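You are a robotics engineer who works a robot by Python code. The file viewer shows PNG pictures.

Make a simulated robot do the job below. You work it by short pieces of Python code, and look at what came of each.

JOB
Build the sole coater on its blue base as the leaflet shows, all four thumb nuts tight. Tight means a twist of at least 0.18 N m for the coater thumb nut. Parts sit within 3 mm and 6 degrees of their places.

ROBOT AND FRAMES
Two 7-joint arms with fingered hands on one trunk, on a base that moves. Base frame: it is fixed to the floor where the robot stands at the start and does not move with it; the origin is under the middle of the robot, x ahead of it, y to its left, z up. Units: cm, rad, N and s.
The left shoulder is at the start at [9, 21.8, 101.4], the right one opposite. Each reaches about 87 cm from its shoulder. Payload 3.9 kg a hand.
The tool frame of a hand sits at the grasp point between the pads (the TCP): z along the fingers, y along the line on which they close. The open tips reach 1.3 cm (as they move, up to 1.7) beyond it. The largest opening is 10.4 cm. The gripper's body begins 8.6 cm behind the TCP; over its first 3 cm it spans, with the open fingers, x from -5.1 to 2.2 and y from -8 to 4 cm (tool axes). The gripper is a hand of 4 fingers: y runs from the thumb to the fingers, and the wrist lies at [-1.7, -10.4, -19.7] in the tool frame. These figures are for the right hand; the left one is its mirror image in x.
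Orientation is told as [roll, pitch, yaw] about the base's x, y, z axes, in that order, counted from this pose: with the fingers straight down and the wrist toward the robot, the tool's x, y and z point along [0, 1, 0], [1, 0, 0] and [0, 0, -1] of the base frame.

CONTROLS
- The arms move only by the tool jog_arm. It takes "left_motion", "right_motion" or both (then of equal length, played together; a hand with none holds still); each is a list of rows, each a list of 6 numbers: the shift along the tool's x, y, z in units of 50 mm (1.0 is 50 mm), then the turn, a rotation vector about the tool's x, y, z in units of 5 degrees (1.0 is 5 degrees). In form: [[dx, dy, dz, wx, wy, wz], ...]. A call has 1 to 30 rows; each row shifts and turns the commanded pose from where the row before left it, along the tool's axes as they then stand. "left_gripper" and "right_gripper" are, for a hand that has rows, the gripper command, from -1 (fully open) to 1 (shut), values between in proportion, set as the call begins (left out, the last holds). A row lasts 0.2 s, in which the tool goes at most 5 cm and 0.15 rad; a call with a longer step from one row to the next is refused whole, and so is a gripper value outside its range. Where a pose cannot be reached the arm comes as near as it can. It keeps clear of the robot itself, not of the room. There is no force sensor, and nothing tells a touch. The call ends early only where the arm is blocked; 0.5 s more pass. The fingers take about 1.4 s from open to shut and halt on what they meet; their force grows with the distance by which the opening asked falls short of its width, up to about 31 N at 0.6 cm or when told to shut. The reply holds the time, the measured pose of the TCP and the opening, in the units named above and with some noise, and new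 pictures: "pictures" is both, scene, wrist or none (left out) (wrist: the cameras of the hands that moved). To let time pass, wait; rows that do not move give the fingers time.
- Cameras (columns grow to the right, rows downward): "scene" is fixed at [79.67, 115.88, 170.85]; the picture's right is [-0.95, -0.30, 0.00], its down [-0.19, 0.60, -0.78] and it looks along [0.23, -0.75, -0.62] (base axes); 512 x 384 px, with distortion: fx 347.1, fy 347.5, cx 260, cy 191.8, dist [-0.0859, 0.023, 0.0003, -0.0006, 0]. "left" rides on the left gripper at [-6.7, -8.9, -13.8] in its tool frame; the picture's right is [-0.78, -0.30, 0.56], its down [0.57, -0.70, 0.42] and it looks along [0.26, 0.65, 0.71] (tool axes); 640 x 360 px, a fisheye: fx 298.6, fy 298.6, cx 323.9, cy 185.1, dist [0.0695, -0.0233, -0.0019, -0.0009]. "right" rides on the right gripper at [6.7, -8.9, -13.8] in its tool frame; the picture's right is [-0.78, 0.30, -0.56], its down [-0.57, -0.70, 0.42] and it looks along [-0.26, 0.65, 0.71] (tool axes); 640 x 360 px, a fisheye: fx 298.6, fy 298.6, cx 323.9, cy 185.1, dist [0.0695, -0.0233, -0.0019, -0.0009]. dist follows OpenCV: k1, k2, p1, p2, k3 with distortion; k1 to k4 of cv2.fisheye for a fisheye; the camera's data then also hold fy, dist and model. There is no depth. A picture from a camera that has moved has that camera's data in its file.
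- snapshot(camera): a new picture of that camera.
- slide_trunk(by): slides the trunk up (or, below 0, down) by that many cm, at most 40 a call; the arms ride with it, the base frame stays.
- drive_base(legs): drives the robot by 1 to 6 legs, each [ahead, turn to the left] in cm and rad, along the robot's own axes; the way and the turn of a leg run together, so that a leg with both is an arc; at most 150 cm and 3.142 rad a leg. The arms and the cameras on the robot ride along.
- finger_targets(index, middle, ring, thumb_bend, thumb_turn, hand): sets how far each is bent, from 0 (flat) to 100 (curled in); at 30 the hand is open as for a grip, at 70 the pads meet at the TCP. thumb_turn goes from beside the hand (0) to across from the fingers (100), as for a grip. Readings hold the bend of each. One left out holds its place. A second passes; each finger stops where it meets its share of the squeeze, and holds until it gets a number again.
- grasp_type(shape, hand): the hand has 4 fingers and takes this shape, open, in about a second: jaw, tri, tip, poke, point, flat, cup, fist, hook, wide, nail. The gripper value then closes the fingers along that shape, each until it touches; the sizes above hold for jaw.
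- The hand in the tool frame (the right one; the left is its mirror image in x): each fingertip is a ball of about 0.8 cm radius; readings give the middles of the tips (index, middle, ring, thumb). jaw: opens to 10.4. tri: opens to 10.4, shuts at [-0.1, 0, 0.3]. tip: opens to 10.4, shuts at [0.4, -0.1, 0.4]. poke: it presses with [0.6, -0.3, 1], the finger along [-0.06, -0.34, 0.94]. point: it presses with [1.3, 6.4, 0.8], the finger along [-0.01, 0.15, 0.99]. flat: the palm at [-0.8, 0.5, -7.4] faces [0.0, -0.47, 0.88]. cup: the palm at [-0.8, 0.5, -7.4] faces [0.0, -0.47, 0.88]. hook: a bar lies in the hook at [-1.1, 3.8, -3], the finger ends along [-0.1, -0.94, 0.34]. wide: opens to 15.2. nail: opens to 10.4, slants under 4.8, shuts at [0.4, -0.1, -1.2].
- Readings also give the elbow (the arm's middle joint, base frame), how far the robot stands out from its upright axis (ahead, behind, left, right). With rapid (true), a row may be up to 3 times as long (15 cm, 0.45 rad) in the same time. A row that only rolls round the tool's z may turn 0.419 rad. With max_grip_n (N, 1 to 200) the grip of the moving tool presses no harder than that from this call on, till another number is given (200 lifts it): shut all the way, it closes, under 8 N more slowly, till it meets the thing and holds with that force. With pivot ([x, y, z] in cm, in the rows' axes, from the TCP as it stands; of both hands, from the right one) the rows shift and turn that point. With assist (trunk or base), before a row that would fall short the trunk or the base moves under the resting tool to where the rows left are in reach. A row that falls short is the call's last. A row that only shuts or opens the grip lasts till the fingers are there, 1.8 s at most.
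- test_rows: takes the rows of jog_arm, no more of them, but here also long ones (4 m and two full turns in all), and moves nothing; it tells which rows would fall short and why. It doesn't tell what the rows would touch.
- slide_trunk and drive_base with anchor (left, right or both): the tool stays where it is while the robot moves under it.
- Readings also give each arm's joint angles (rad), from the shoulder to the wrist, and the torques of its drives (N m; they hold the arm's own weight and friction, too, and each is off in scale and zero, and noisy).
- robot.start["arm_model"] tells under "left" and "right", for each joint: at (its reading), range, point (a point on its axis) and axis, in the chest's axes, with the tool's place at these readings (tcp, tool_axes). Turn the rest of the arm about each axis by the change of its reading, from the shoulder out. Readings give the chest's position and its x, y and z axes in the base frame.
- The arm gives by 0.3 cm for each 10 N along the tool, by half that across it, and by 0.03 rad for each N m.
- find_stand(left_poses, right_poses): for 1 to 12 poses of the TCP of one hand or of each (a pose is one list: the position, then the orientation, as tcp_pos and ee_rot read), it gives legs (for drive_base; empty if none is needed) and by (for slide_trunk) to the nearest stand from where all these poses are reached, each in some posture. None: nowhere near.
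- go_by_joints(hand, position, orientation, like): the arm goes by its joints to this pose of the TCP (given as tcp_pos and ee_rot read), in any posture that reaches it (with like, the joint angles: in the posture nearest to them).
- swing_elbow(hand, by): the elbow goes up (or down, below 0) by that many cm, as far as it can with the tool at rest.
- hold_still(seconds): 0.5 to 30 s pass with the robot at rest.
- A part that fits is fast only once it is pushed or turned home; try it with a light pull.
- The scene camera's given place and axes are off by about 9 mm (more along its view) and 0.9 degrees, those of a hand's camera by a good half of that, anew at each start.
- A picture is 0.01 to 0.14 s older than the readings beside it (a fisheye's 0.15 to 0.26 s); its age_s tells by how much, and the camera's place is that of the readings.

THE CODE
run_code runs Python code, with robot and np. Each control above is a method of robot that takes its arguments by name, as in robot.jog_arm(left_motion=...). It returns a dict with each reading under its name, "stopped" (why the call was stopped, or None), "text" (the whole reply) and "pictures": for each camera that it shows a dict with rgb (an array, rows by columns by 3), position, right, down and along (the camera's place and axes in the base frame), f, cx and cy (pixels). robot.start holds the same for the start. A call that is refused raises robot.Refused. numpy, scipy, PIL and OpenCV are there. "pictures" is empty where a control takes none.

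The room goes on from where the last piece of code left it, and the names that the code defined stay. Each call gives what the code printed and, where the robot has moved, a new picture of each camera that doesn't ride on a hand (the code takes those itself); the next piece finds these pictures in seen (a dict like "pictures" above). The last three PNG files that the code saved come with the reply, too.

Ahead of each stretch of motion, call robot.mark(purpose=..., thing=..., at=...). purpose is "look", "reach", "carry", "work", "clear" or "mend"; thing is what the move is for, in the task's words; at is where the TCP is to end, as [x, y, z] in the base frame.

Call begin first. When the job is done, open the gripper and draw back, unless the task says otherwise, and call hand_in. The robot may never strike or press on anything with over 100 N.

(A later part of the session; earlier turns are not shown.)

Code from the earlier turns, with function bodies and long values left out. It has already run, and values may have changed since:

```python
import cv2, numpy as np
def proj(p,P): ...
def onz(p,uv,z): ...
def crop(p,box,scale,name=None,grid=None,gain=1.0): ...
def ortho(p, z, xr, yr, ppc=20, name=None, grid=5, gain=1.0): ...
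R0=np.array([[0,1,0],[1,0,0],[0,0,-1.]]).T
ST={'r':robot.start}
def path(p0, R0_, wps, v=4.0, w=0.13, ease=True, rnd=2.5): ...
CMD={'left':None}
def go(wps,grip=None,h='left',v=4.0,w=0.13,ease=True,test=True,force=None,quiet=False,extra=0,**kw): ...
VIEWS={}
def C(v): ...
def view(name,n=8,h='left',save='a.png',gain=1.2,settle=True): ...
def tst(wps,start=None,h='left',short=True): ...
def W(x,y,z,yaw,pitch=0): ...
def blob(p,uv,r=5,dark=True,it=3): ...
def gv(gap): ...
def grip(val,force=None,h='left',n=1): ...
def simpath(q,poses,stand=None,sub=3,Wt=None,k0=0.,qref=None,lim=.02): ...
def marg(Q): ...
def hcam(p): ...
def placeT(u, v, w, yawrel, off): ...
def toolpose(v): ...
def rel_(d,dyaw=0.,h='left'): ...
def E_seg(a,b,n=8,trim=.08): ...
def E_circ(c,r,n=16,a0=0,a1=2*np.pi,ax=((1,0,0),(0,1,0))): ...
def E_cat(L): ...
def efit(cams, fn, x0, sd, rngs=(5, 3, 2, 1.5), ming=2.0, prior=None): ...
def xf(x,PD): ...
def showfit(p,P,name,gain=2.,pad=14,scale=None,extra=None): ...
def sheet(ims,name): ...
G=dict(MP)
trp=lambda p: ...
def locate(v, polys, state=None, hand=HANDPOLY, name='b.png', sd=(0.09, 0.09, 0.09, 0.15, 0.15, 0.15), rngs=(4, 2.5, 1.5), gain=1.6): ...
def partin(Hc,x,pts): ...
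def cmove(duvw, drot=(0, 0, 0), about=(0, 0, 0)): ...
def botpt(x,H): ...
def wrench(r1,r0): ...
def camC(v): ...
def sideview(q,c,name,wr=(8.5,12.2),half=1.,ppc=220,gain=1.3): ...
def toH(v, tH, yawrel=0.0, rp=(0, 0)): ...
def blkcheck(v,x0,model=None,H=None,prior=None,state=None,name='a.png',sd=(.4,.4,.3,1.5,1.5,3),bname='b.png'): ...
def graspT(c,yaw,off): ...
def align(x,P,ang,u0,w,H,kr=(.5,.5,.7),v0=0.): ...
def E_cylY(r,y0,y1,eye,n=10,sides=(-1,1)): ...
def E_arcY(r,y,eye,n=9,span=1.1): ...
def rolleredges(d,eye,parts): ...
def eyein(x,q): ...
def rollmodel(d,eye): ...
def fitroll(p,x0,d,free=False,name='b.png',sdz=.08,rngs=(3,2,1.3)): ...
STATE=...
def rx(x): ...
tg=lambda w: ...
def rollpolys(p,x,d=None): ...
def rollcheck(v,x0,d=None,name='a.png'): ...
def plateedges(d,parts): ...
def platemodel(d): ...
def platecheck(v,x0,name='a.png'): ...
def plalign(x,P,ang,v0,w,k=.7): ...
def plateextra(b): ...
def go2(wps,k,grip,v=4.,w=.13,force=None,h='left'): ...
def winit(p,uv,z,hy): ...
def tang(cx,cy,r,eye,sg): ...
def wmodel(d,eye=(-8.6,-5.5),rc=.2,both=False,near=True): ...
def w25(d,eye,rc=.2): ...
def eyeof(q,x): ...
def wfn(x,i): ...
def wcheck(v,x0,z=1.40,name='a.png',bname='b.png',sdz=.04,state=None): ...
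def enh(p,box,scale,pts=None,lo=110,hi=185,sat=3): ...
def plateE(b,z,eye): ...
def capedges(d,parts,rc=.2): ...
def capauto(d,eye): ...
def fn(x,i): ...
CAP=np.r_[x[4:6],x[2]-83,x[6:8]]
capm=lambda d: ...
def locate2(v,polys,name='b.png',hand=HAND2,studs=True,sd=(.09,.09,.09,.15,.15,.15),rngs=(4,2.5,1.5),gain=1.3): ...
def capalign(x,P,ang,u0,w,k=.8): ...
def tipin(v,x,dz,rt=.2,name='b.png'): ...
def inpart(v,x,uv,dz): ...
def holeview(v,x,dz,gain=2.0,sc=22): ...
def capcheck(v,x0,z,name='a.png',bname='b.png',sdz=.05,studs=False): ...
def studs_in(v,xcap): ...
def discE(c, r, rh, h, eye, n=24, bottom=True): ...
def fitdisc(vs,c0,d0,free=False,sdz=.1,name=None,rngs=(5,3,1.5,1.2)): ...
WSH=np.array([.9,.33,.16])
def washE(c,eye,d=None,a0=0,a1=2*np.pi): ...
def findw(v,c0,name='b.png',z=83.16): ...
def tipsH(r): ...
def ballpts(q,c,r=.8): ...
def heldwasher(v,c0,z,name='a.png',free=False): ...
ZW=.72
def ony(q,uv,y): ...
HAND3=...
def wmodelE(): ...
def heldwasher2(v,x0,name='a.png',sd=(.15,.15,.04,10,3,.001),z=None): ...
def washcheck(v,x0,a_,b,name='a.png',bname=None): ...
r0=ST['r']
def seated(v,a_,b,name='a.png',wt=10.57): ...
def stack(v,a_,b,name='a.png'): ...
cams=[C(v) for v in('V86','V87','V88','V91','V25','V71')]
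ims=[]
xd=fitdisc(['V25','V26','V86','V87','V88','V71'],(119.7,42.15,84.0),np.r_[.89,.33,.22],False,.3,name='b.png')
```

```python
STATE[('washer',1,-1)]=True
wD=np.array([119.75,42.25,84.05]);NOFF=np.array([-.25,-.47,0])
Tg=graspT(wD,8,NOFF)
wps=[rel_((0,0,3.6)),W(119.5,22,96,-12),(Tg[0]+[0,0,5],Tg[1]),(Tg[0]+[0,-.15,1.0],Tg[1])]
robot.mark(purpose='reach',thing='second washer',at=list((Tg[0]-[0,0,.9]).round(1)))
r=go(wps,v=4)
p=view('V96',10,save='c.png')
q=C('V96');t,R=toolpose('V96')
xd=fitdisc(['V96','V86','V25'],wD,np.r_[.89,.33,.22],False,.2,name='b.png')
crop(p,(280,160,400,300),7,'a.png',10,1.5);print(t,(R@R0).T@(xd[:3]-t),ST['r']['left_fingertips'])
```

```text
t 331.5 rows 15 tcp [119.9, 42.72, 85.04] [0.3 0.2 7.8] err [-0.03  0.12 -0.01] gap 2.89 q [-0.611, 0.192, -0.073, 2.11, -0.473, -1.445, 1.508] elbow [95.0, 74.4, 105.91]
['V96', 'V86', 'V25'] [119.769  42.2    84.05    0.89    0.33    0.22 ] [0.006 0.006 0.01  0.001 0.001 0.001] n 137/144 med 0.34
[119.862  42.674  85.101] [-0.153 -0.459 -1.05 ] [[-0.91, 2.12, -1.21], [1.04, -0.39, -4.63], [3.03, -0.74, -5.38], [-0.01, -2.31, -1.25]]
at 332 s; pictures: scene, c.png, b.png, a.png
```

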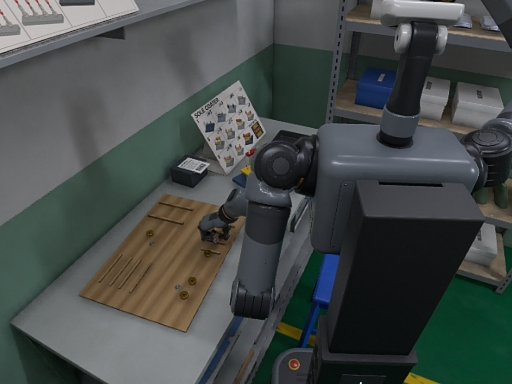

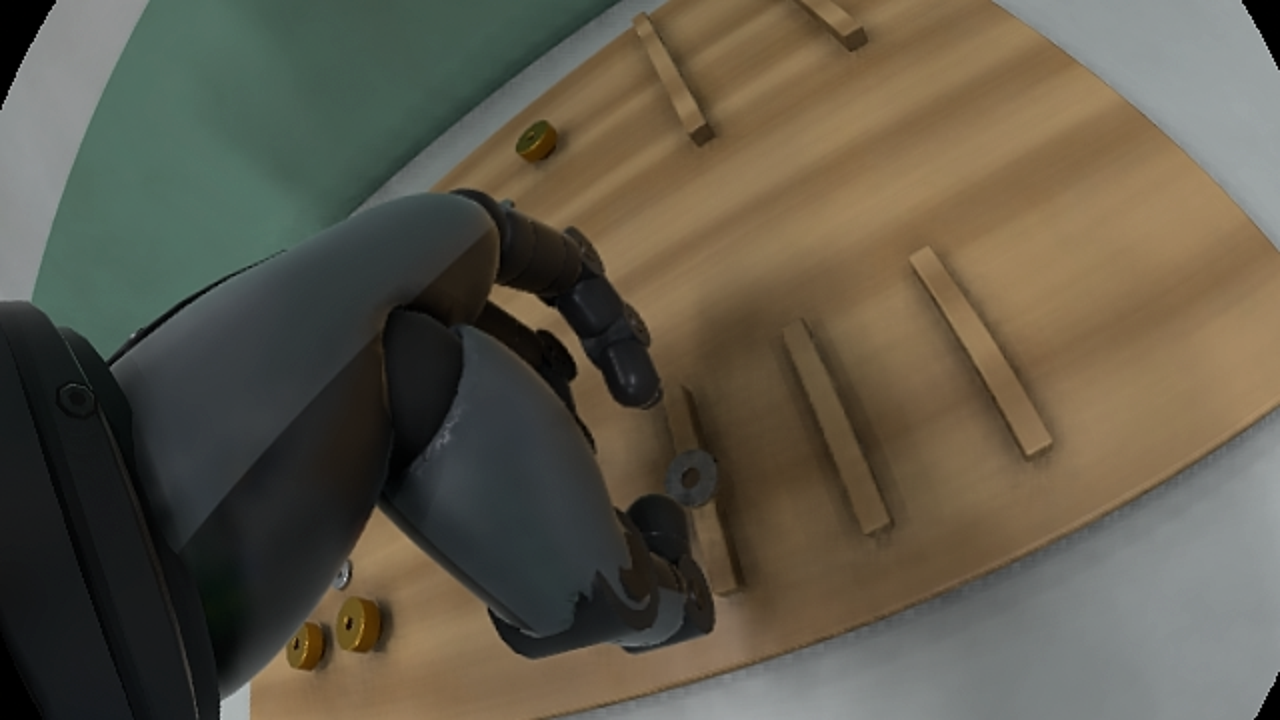

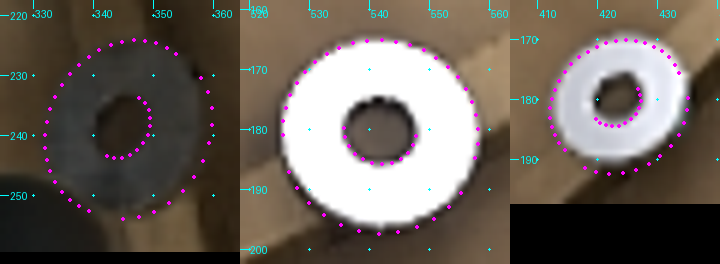

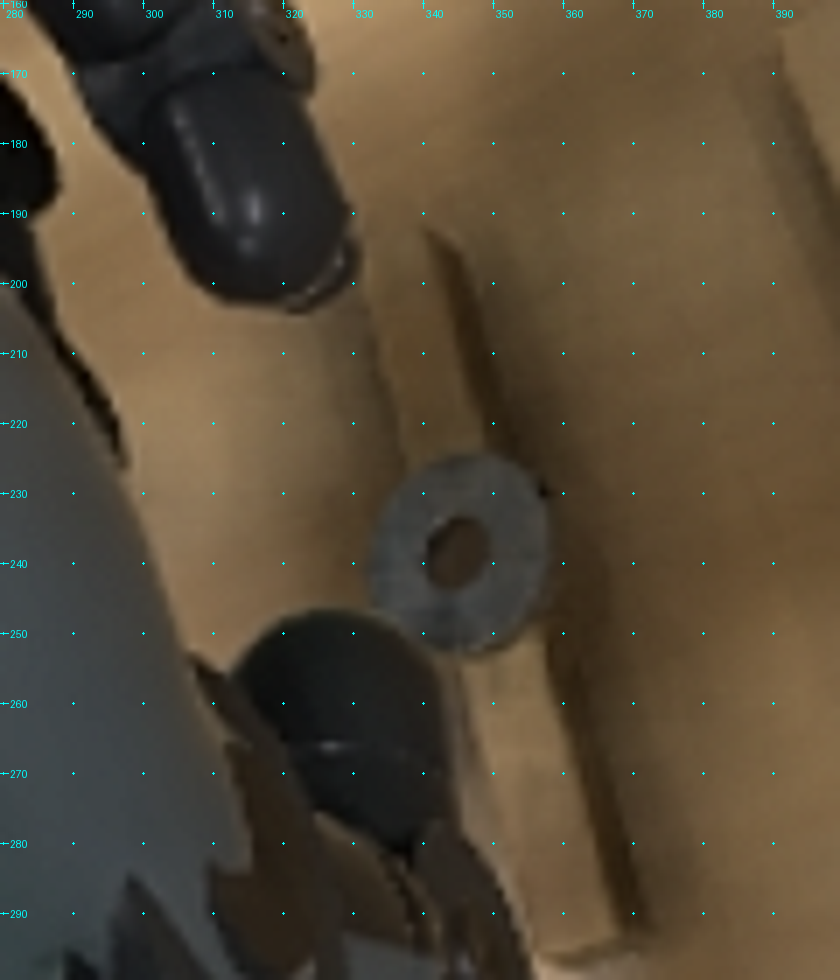

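```python
r0=ST['r']
r=go([rel_((.08,-.07,-1.2)),rel_((.08,-.07,-2.0))],v=.5)
p=view('V97',8,save=None)
print(wrench(ST['r'],r0));t,R=toolpose('V97')
crop(p,(280,160,400,300),7,'a.png',10,1.8)
c=onz(hcam(p),blob(p,(329,230.5),4),84.05-t[2]);print(t,c)
```

```text
t 333.7 rows 6 tcp [119.95, 42.63, 83.06] [0.2 0.2 7.8] err [-0.06  0.1   0.01] gap 2.89 q [-0.606, 0.236, -0.096, 2.051, -0.456, -1.408, 1.573] elbow [96.65, 74.48, 106.7]
[ 0.353  0.039 -3.061]
[120.012  42.614  83.108] [-0.236 -0.36   0.942]
at 334 s; pictures: scene, a.png
```

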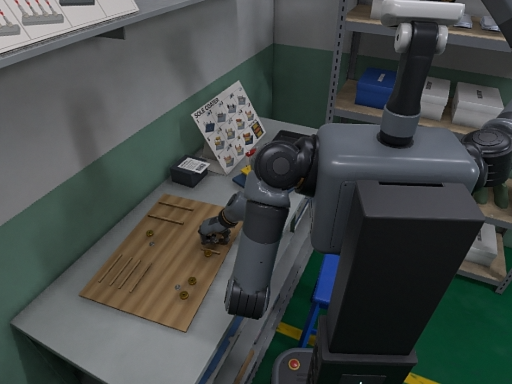

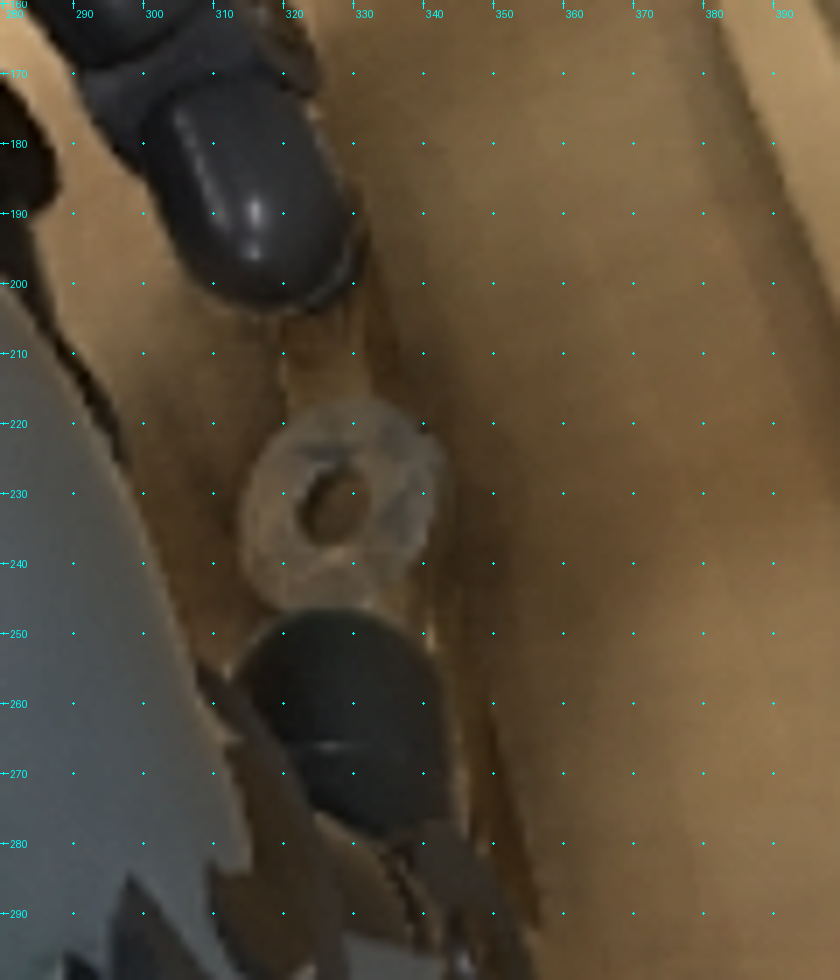

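```python
r=grip(1,force=5,n=3)
p=view('V98',6,save=None)
print(ST['r']['left_finger_gap'],ST['r']['left_fingertips'])
crop(p,(280,160,400,300),7,'a.png',10,1.8)
```

```text
t 335.3 gap 1.25 tips [[-0.76, 1.1, -1.22], [1.04, -0.39, -4.63], [3.03, -0.74, -5.38], [-0.01, -1.66, -1.33]] bend [74.0, 93.0, 95.0, 50.0, 100.0] tcp [119.97, 42.62, 83.17] None
1.24 [[-0.76, 1.1, -1.22], [1.06, -0.41, -5.2], [2.98, -0.79, -5.89], [-0.07, -1.63, -1.2]]
at 336 s; pictures: scene, a.png
```

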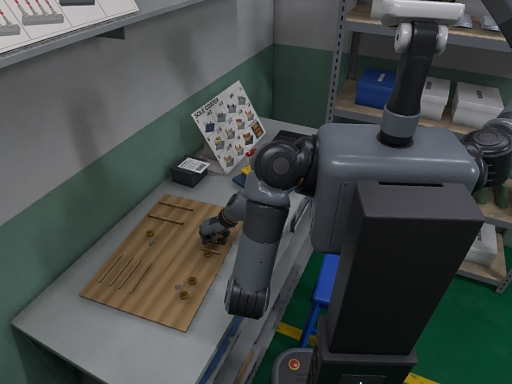

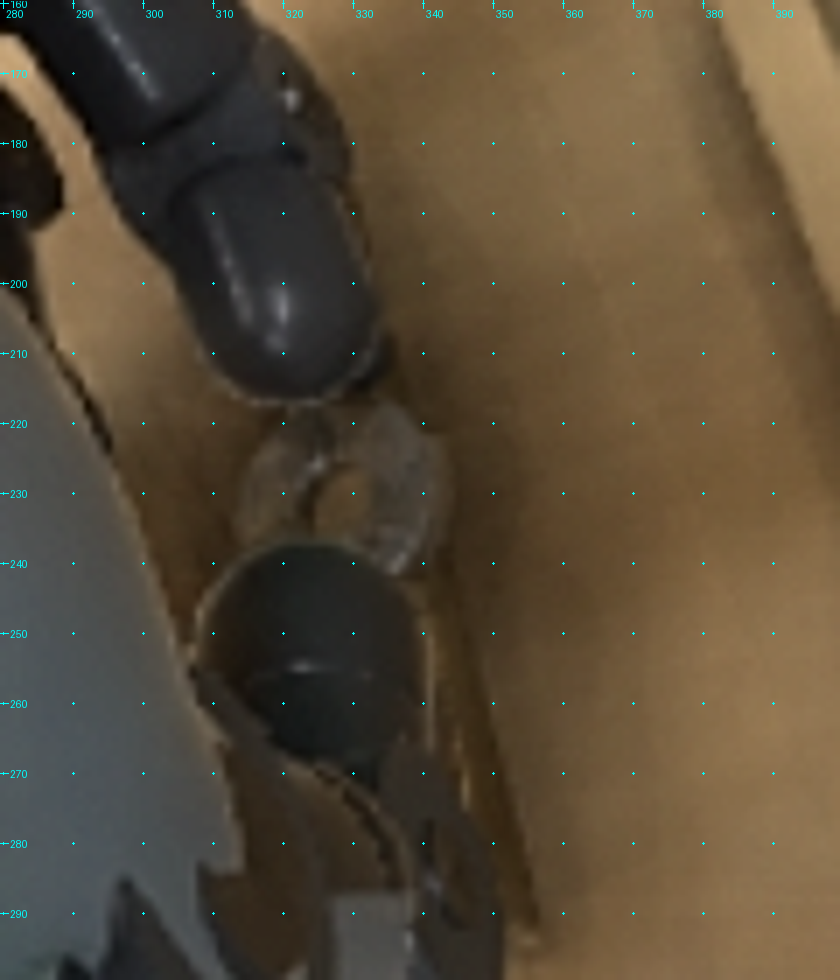

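```python
cw=onz(hcam(VIEWS['V98']),(327.4,231.6),ZW);print(cw)
T=placeT(G['sa'],G['sb']+.06,12.45,0,cw);T=(T[0]+[.06,-.2,0],T[1])
robot.mark(purpose='carry',thing='second washer',at=list((T[0]-[0,0,1.9]).round(1)))
r=go([rel_((0,0,2.4))],v=.8,ease=False)
wps=[rel_((0,0,2)),W(122,22,96,-12),(T[0]+[.5,3,2.2],T[1]),(T[0]+[0,0,1.8],T[1]),T]
r=go(wps,v=3.6)
p=view('V99',10,save='c.png')
xs,P=washcheck('V99',np.r_[cw,0,0,0],1,1,bname='b.png')
```

```text
[-0.241 -0.353  0.72 ]
t 337.7 rows 4 tcp [120.0, 42.7, 85.28] [0.1 0.2 7.7] err [-0.01  0.17 -0.17] gap 1.11 q [-0.613, 0.232, -0.084, 2.119, -0.447, -1.459, 1.532] elbow [96.3, 75.11, 106.57]
t 341.2 rows 15 tcp [121.78, 1.0, 95.36] [  0.1   0.1 -28. ] err [-0.25  0.08 -0.15] gap 1.12 q [0.602, 0.358, -0.244, 1.183, -0.087, -1.386, 1.103] elbow [106.93, 40.93, 110.17]
held washer [-0.236 -0.398  0.715 -3.896 -0.315  0.   ] [0.031 0.019 0.039 1.567 1.943 0.001] n 37/37 med 0.41
base shift [-0.071 -0.029 -0.093  0.111 -0.021 -0.052] sd [0.027 0.022 0.038 0.123 0.101 0.096] n 43/43 med 0.13
washer top centre [ 8.688  2.144 12.443] off [ 0.008 -0.151] tilt [-4.081 -0.446]
at 342 s; pictures: scene, c.png, b.png, a.png
```

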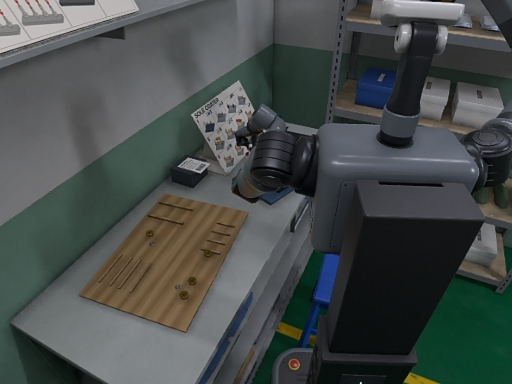

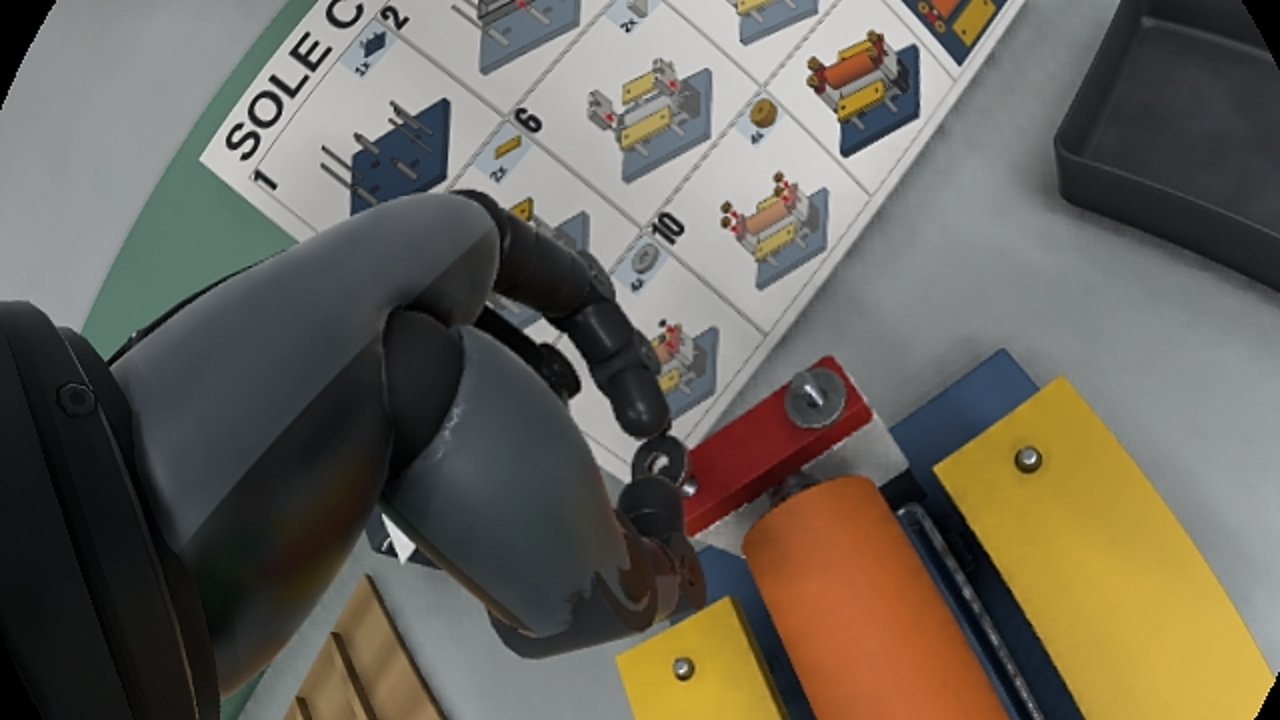

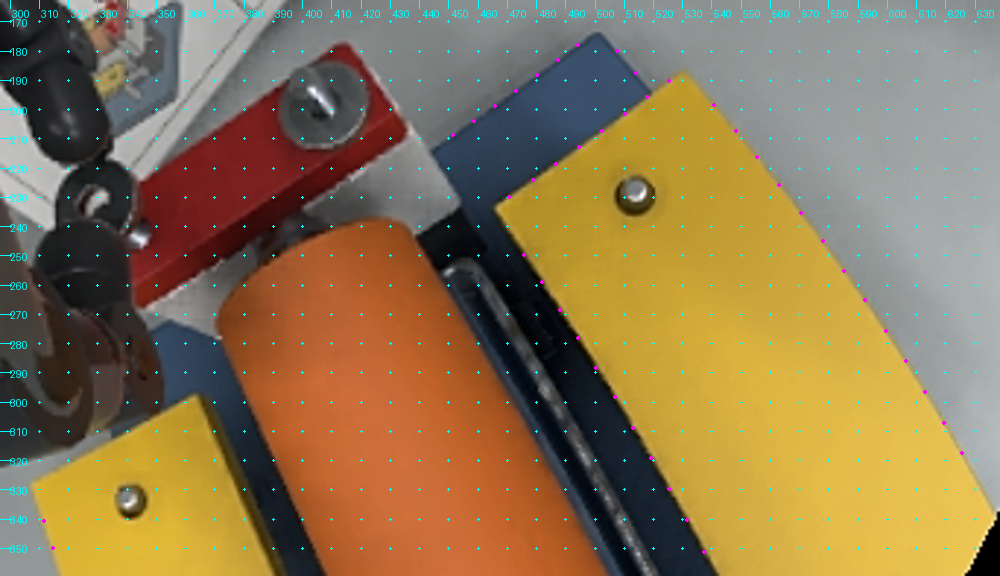

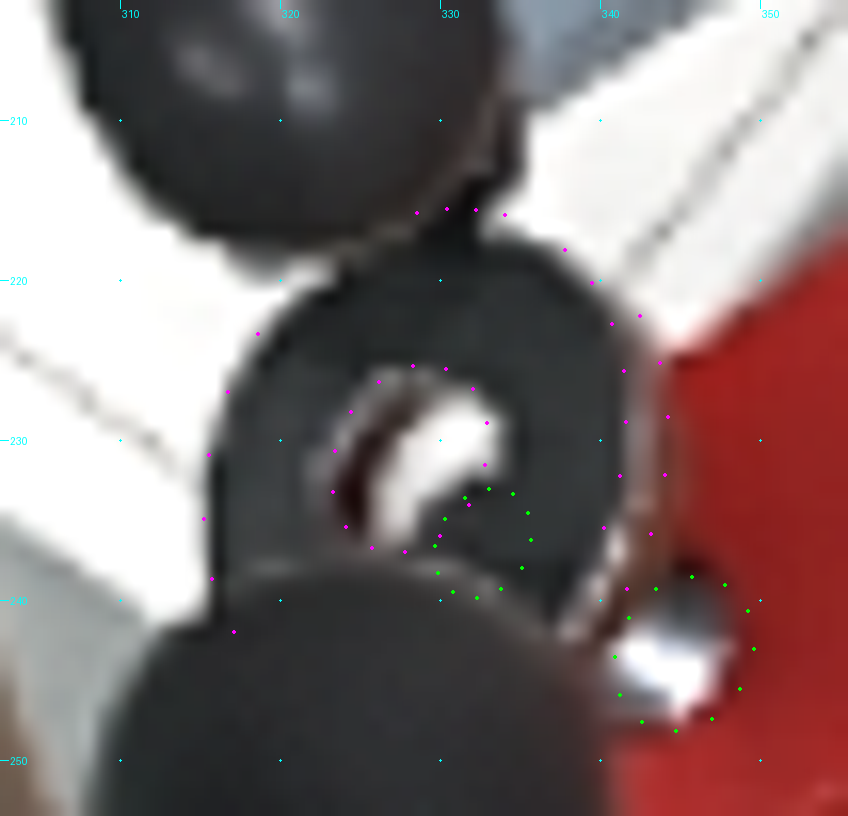

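```python
r0=ST['r']
r=go([cmove((0,.2,-.1)),cmove((0,.2,-.33))],v=.25,ease=False)
p=view('V100',10,save=None)
xs,P=washcheck('V100',xs,1,1)
```

```text
t 342.4 rows 2 tcp [122.04, 1.26, 95.15] [  0.   -0.2 -28.2] err [-0.08  0.16 -0.03] gap 1.12 q [0.588, 0.36, -0.243, 1.192, -0.091, -1.379, 1.105] elbow [107.01, 41.48, 109.98]
held washer [-0.294 -0.379  0.718 -2.419  0.767 -0.   ] [0.029 0.018 0.039 1.56  1.688 0.001] n 36/37 med 0.34
base shift [ 0.     0.012 -0.036  0.135 -0.022  0.051] sd [0.027 0.022 0.042 0.127 0.101 0.099] n 43/43 med 0.11
washer top centre [ 8.652  2.421 12.16 ] off [-0.029  0.126] tilt [-2.587  0.687]
at 343 s; pictures: scene, a.png
```

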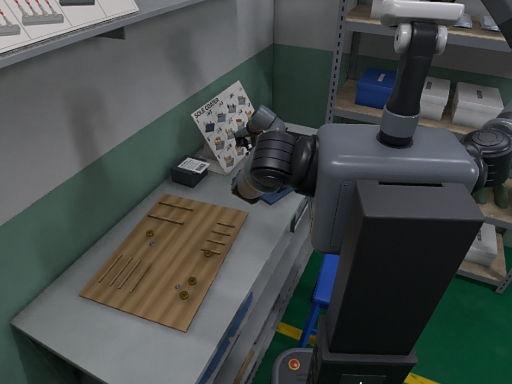

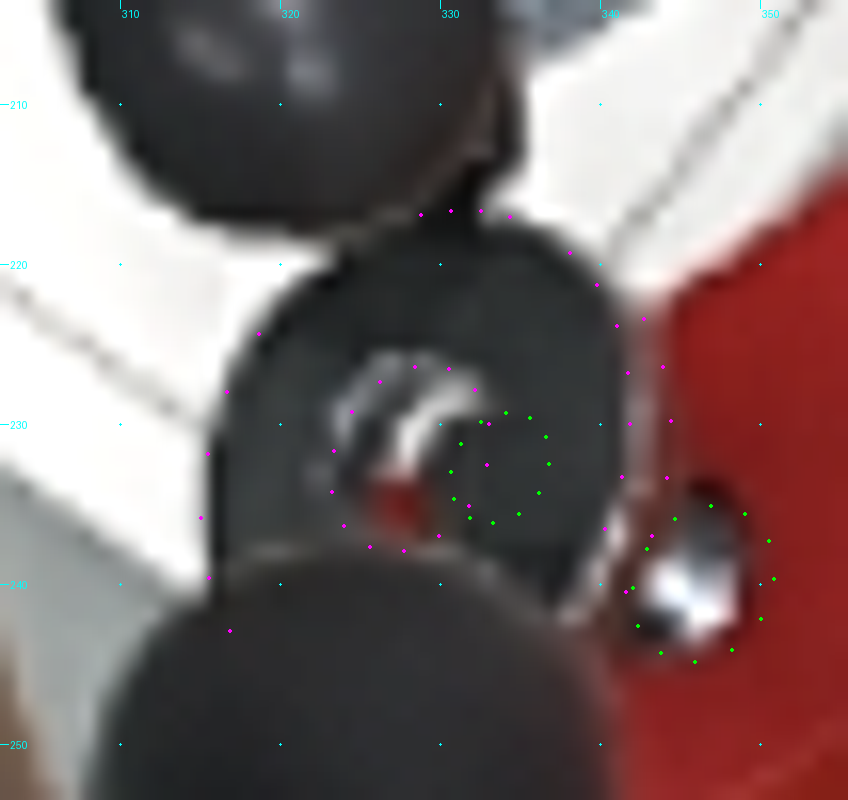

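```python
r0=ST['r']
r=go([cmove((.03,-.07,-.1)),cmove((.03,-.07,-.85))],v=.22,ease=False)
p=view('V101',8,save=None)
xs,P=washcheck('V101',xs,1,1);print(wrench(ST['r'],r0))
```

```text
t 344.0 rows 4 tcp [121.96, 1.06, 94.29] [  0.   -0.2 -28.2] err [-0.15  0.04 -0.04] gap 1.07 q [0.59, 0.354, -0.248, 1.166, -0.094, -1.356, 1.114] elbow [106.83, 41.36, 110.03]
held washer [-0.273 -0.374  0.726 -1.281 -0.971  0.   ] [0.029 0.018 0.039 1.675 1.773 0.001] n 34/37 med 0.24
base shift [-0.044 -0.022 -0.049  0.107 -0.004  0.057] sd [0.026 0.02  0.037 0.122 0.1   0.095] n 42/42 med 0.12
washer top centre [ 8.726  2.307 11.339] off [0.046 0.012] tilt [-1.495 -1.08 ]
[ 0.145  0.281 -0.244]
at 345 s; pictures: scene, a.png
```

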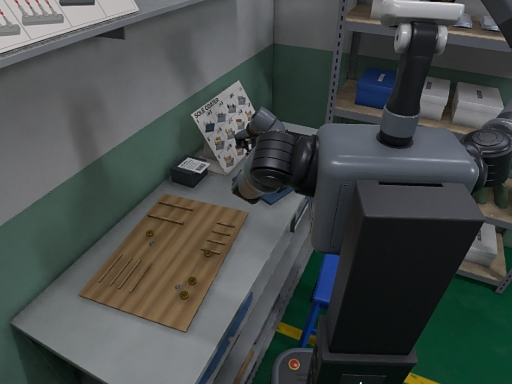

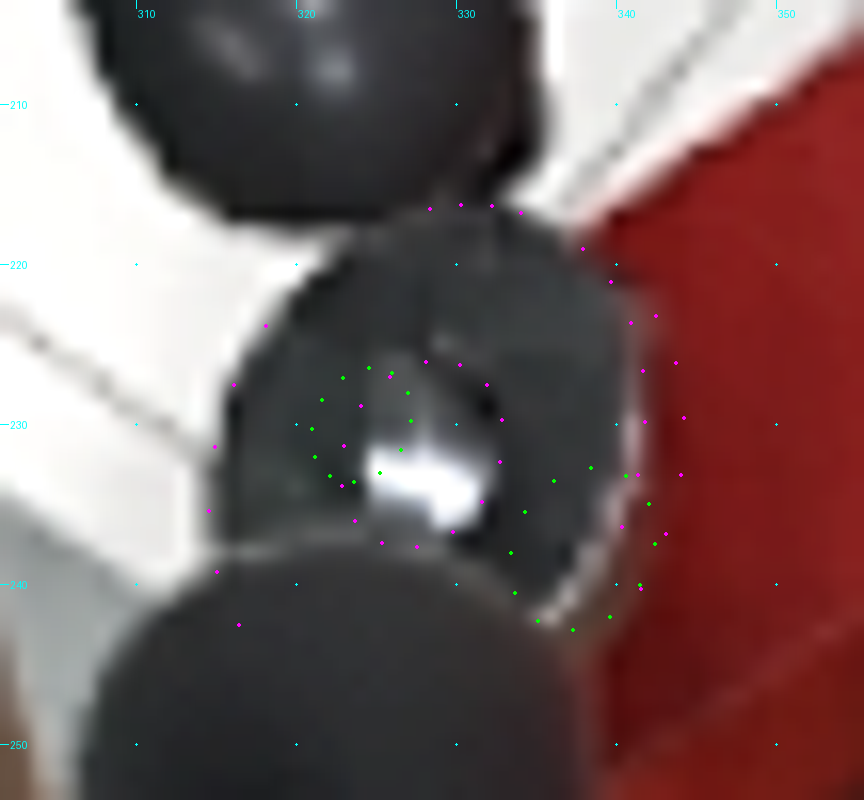

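```python
r0=ST['r']
r=go([cmove((-.02,.01,-.7))],v=.25,ease=False)
print(wrench(ST['r'],r0))
robot.mark(purpose='clear',thing='second washer',at=[122,1.1,97.5])
r=grip(gv(2.8))
p=view('V102',10,save=None)
xq=seated('V102',1,1,name=None);stack('V102',1,1,'b.png')
crop(p,(290,170,440,280),7,'a.png',10,1.6)
```

```text
t 345.6 rows 3 tcp [121.98, 1.13, 93.75] [ -0.1  -0.2 -28.2] err [-0.12  0.09  0.12] gap 1.08 q [0.586, 0.351, -0.251, 1.155, -0.099, -1.34, 1.122] elbow [106.88, 41.44, 109.87]
[-0.878  2.39  -0.769]
t 347.0 gap 2.89 tips [[-0.9, 2.09, -1.18], [1.08, -0.4, -4.74], [2.99, -0.71, -5.39], [0.03, -2.38, -1.36]] bend [71.0, 94.0, 95.0, 50.0, 100.0] tcp [121.96, 1.08, 93.61] None
base shift [ 0.016  0.025 -0.009  0.137 -0.004  0.055] sd [0.025 0.019 0.036 0.124 0.098 0.094] n 42/42 med 0.10
washer [ 8.694  2.306 10.707 -0.654 -1.304 -0.355] [0.042 0.025 0.061 1.911 2.251 0.001] n 23/23 med 0.24
washer [-0.014  0.003 10.673] cap [-0.002  0.    10.497] diff 0.1751065408605914 [0.032 0.022 0.052 0.036 0.04  0.055] n 30/30 med 0.10
at 348 s; pictures: scene, b.png, a.png
```

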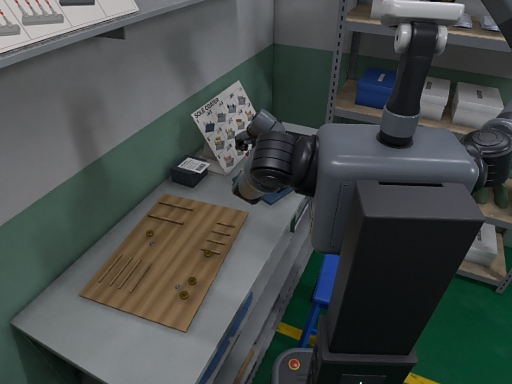

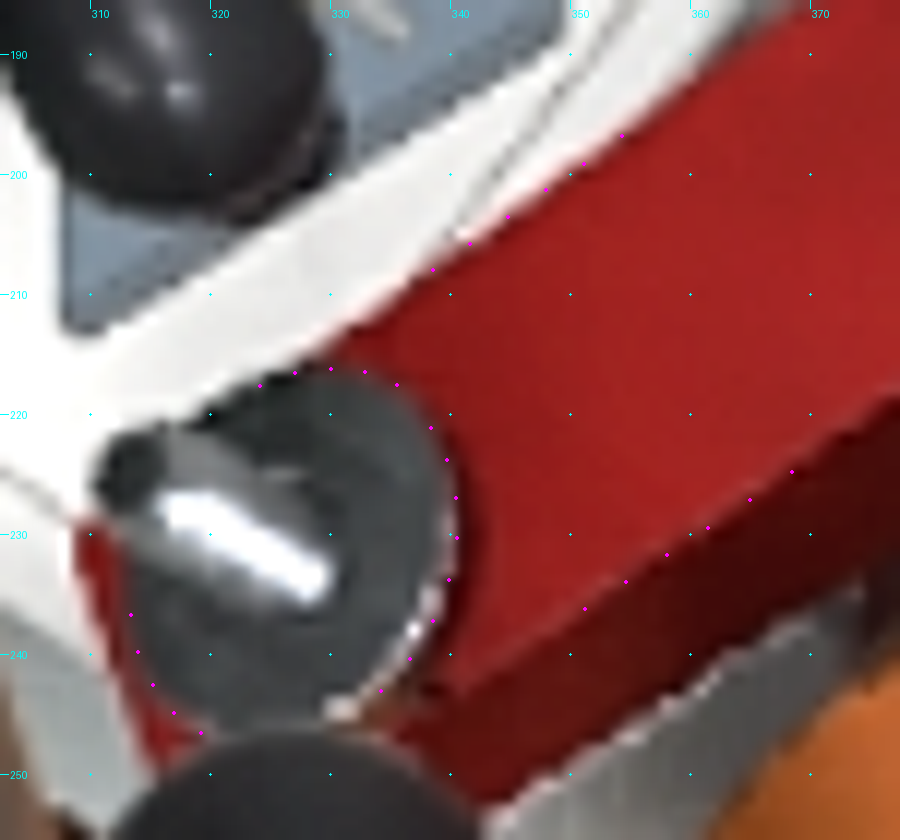

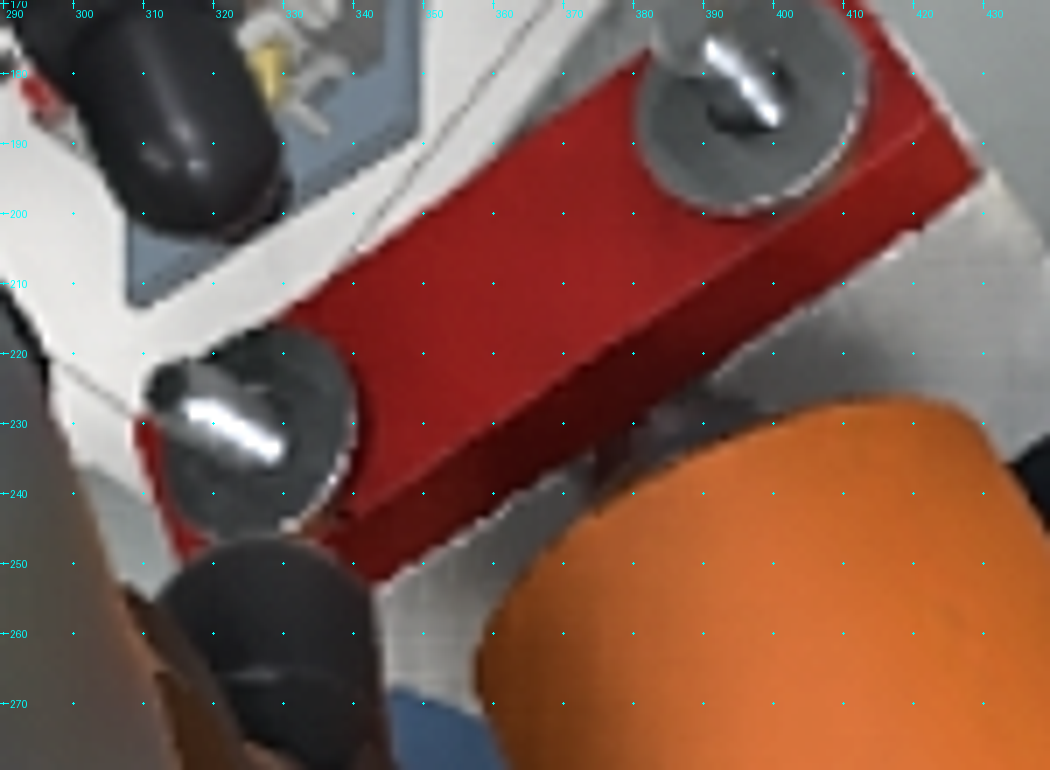

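```python
STATE[('washer',1,1)]=True
NOFF=np.array([-.24,-.38,0]);wA=np.array([140.62,49.76,83.16])
Tg=graspT(wA,3,NOFF)
wps=[rel_((0,0,3.6)),W(130,24,95,-14),(Tg[0]+[0,0,5],Tg[1]),(Tg[0]+[0,-.1,.9],Tg[1])]
robot.mark(purpose='reach',thing='third washer',at=list((Tg[0]-[0,0,.8]).round(1)))
r=go(wps,v=4)
p=view('V103',10,save='c.png')
t,R=toolpose('V103');uv=blob(p,proj(C('V103'),wA),4);c=onz(C('V103'),uv,83.16);print(uv,c)
c=findw('V103',c);print(t,(R@R0).T@(c-t))
```

```text
t 351.5 rows 17 tcp [141.06, 50.04, 84.02] [ 0.  -0.1  2.6] err [ 0.22 -0.01 -0.04] gap 2.87 q [-0.475, 0.398, 0.417, 1.731, -0.014, -1.098, 1.086] elbow [103.35, 72.79, 107.06]
[338.602 242.894] [140.783  49.989  83.16 ]
washer [140.655  49.851   0.907] [0.013 0.012 0.011] n 30/32 med 0.15
[141.024  50.042  84.094] [-0.379 -0.174 -0.934]
at 352 s; pictures: scene, c.png, b.png
```

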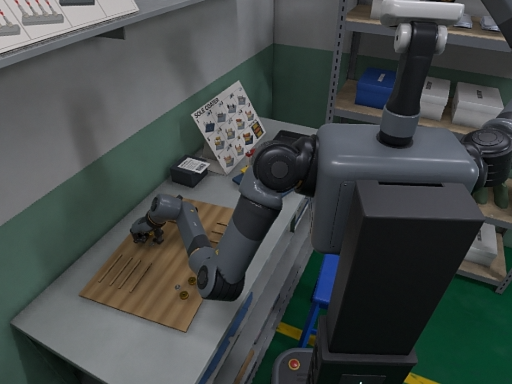

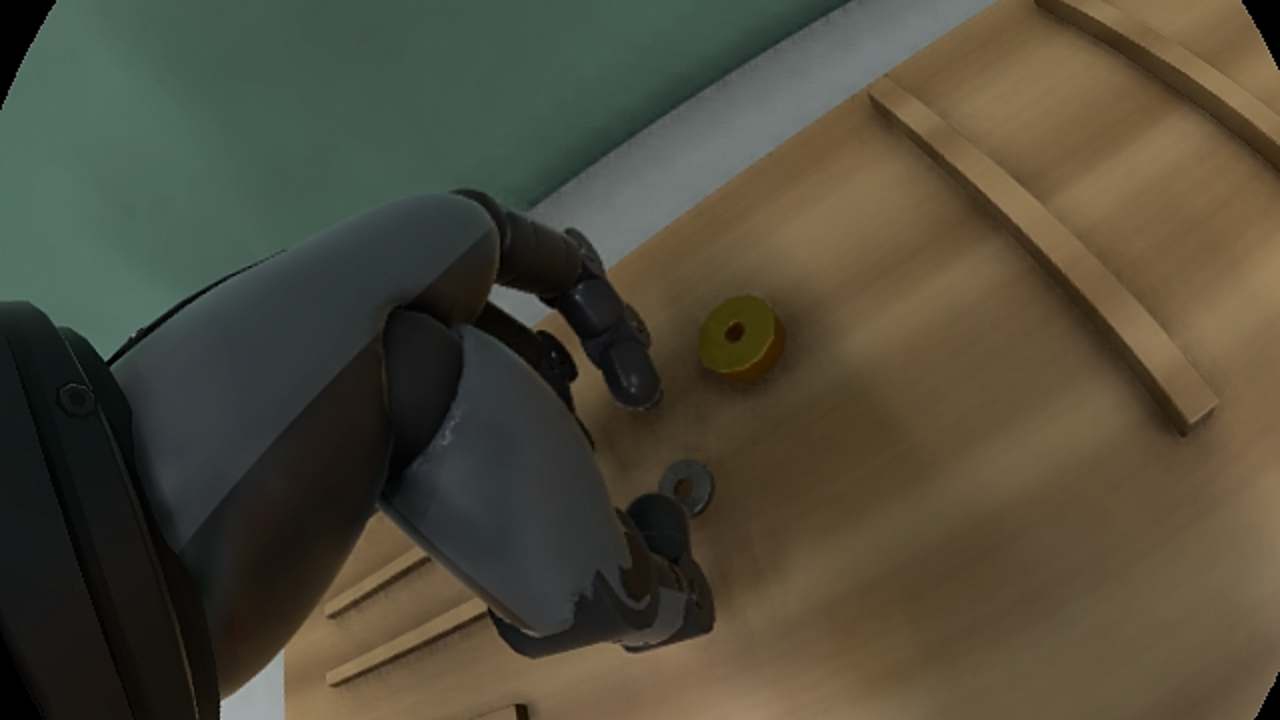

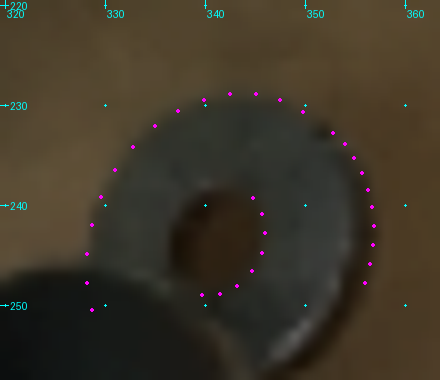

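```python
r0=ST['r']
r=go([rel_((-.13,.19,-1.0)),rel_((-.13,.19,-1.93))],v=.5)
p=view('V104',8,save=None)
print(wrench(ST['r'],r0));t,R=toolpose('V104')
crop(p,(280,160,400,300),7,'a.png',10,2.2)
uv=blob(p,(328,231.5),4);c=onz(hcam(p),uv,ZW);print(t,uv,c)
```

```text
t 353.3 rows 5 tcp [140.84, 50.2, 82.3] [-0.1 -0.3  2.5] err [ 0.13 -0.04  0.17] gap 2.93 q [-0.475, 0.391, 0.394, 1.684, -0.038, -1.047, 1.114] elbow [103.28, 72.66, 106.65]
[-1.548 -0.04  -3.64 ]
[140.808  50.198  82.346] [326.318 227.133] [ 0.043 -0.39   0.72 ]
at 354 s; pictures: scene, a.png
```

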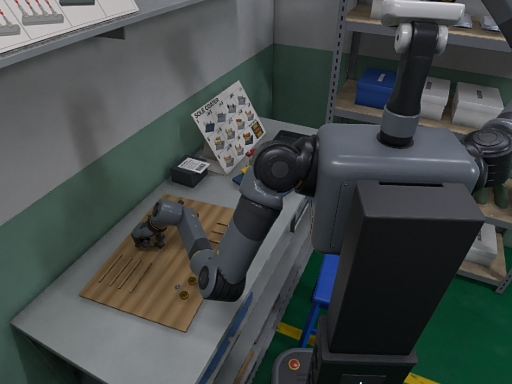

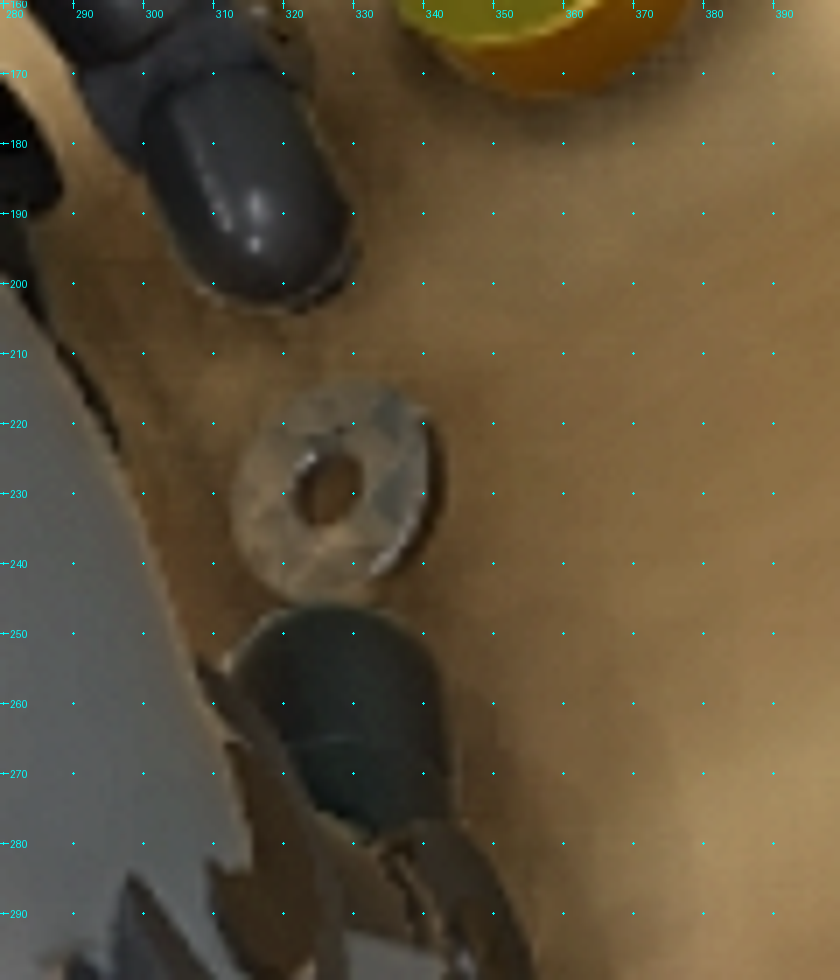

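```python
r=grip(1,force=5,n=4)
robot.mark(purpose='carry',thing='third washer',at=[104.3,5.4,93.6])
r=go([rel_((0,0,2.4))],v=.8,ease=False)
p=view('V105',8,save=None)
print(ST['r']['left_finger_gap'],ST['r']['left_fingertips'])
xs=heldwasher2('V105',np.r_[-.24,-.36,ZW,0,0,0],'a.png')
```

```text
t 355.1 gap 1.22 tips [[-0.81, 1.08, -1.18], [1.05, -0.41, -4.65], [2.99, -0.71, -5.39], [-0.05, -1.71, -1.34]] bend [74.0, 93.0, 95.0, 50.0, 100.0] tcp [140.75, 50.19, 82.39] None
t 356.4 rows 4 tcp [140.81, 50.23, 84.5] [-0.1 -0.1  2.5] err [ 0.1  -0.01 -0.03] gap 0.91 q [-0.49, 0.401, 0.415, 1.751, -0.007, -1.105, 1.089] elbow [103.25, 73.13, 107.21]
0.91 [[-0.74, 0.99, -1.21], [1.05, -0.26, -5.52], [2.99, -0.59, -6.18], [-0.05, -1.71, -1.34]]
held washer [-0.301 -0.328  0.717  2.213 -0.646 -0.   ] [0.029 0.018 0.039 1.644 1.858 0.001] n 34/37 med 0.27
at 357 s; pictures: scene, a.png
```

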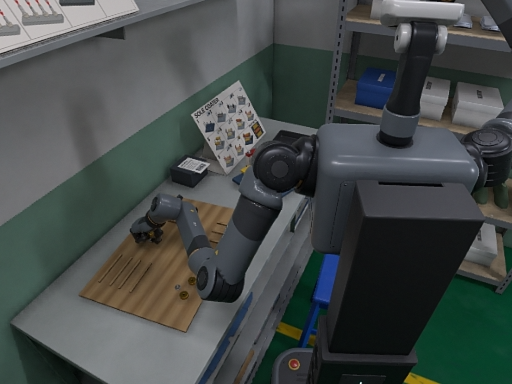

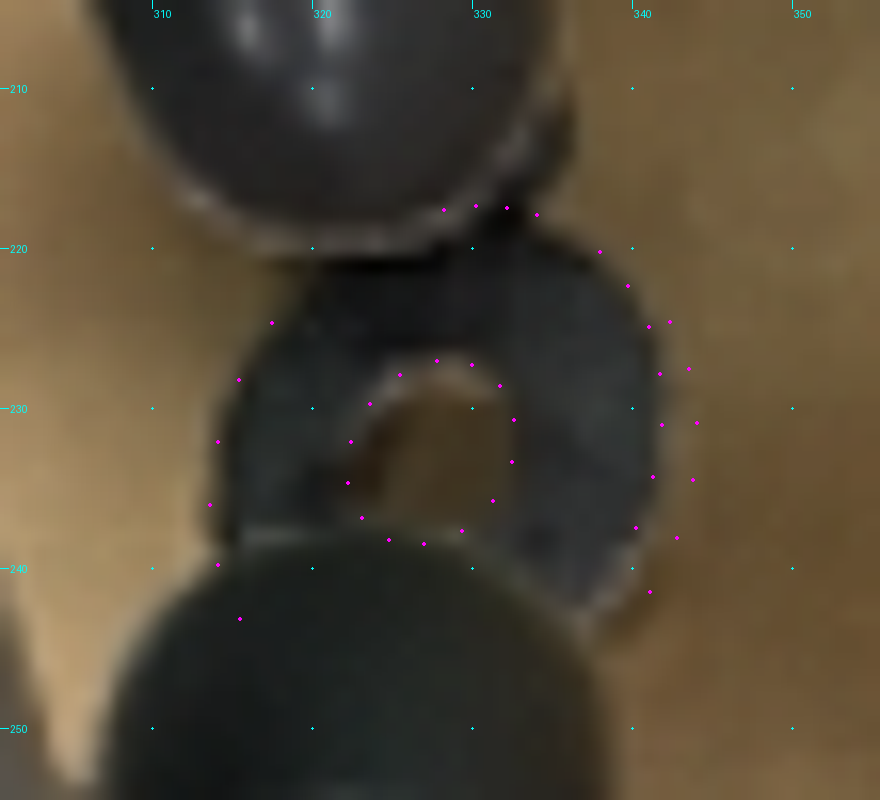

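```python
T=placeT(-G['sa'],-G['sb']+.03,12.35,0,xs[:3]);T=(T[0]+[.08,-.2,0],T[1])
wps=[rel_((0,0,2)),W(120,25,96,-14),(T[0]+[1.5,4,2.4],T[1]),(T[0]+[0,0,1.9],T[1]),T]
r=go(wps,v=3.8)
p=view('V106',10,save='c.png')
xs,P=washcheck('V106',xs,-1,-1,bname='b.png')
```

```text
t 360.9 rows 18 tcp [104.44, 4.94, 95.57] [ -0.1   0.2 -28.1] err [-0.13  0.07  0.15] gap 0.94 q [0.456, 0.236, -0.51, 1.543, -0.204, -1.691, 1.354] elbow [102.83, 44.2, 106.56]
held washer [-0.267 -0.373  0.719  3.144  1.669  0.   ] [0.03  0.02  0.039 2.104 2.012 0.001] n 36/37 med 0.54
base shift [ 0.025  0.017  0.033 -0.113 -0.001  0.091] sd [0.025 0.017 0.033 0.081 0.109 0.068] n 78/78 med 0.11
washer top centre [-8.62  -2.488 12.481] off [ 0.06  -0.193] tilt [3.109 1.757]
at 361 s; pictures: scene, c.png, b.png, a.png
```

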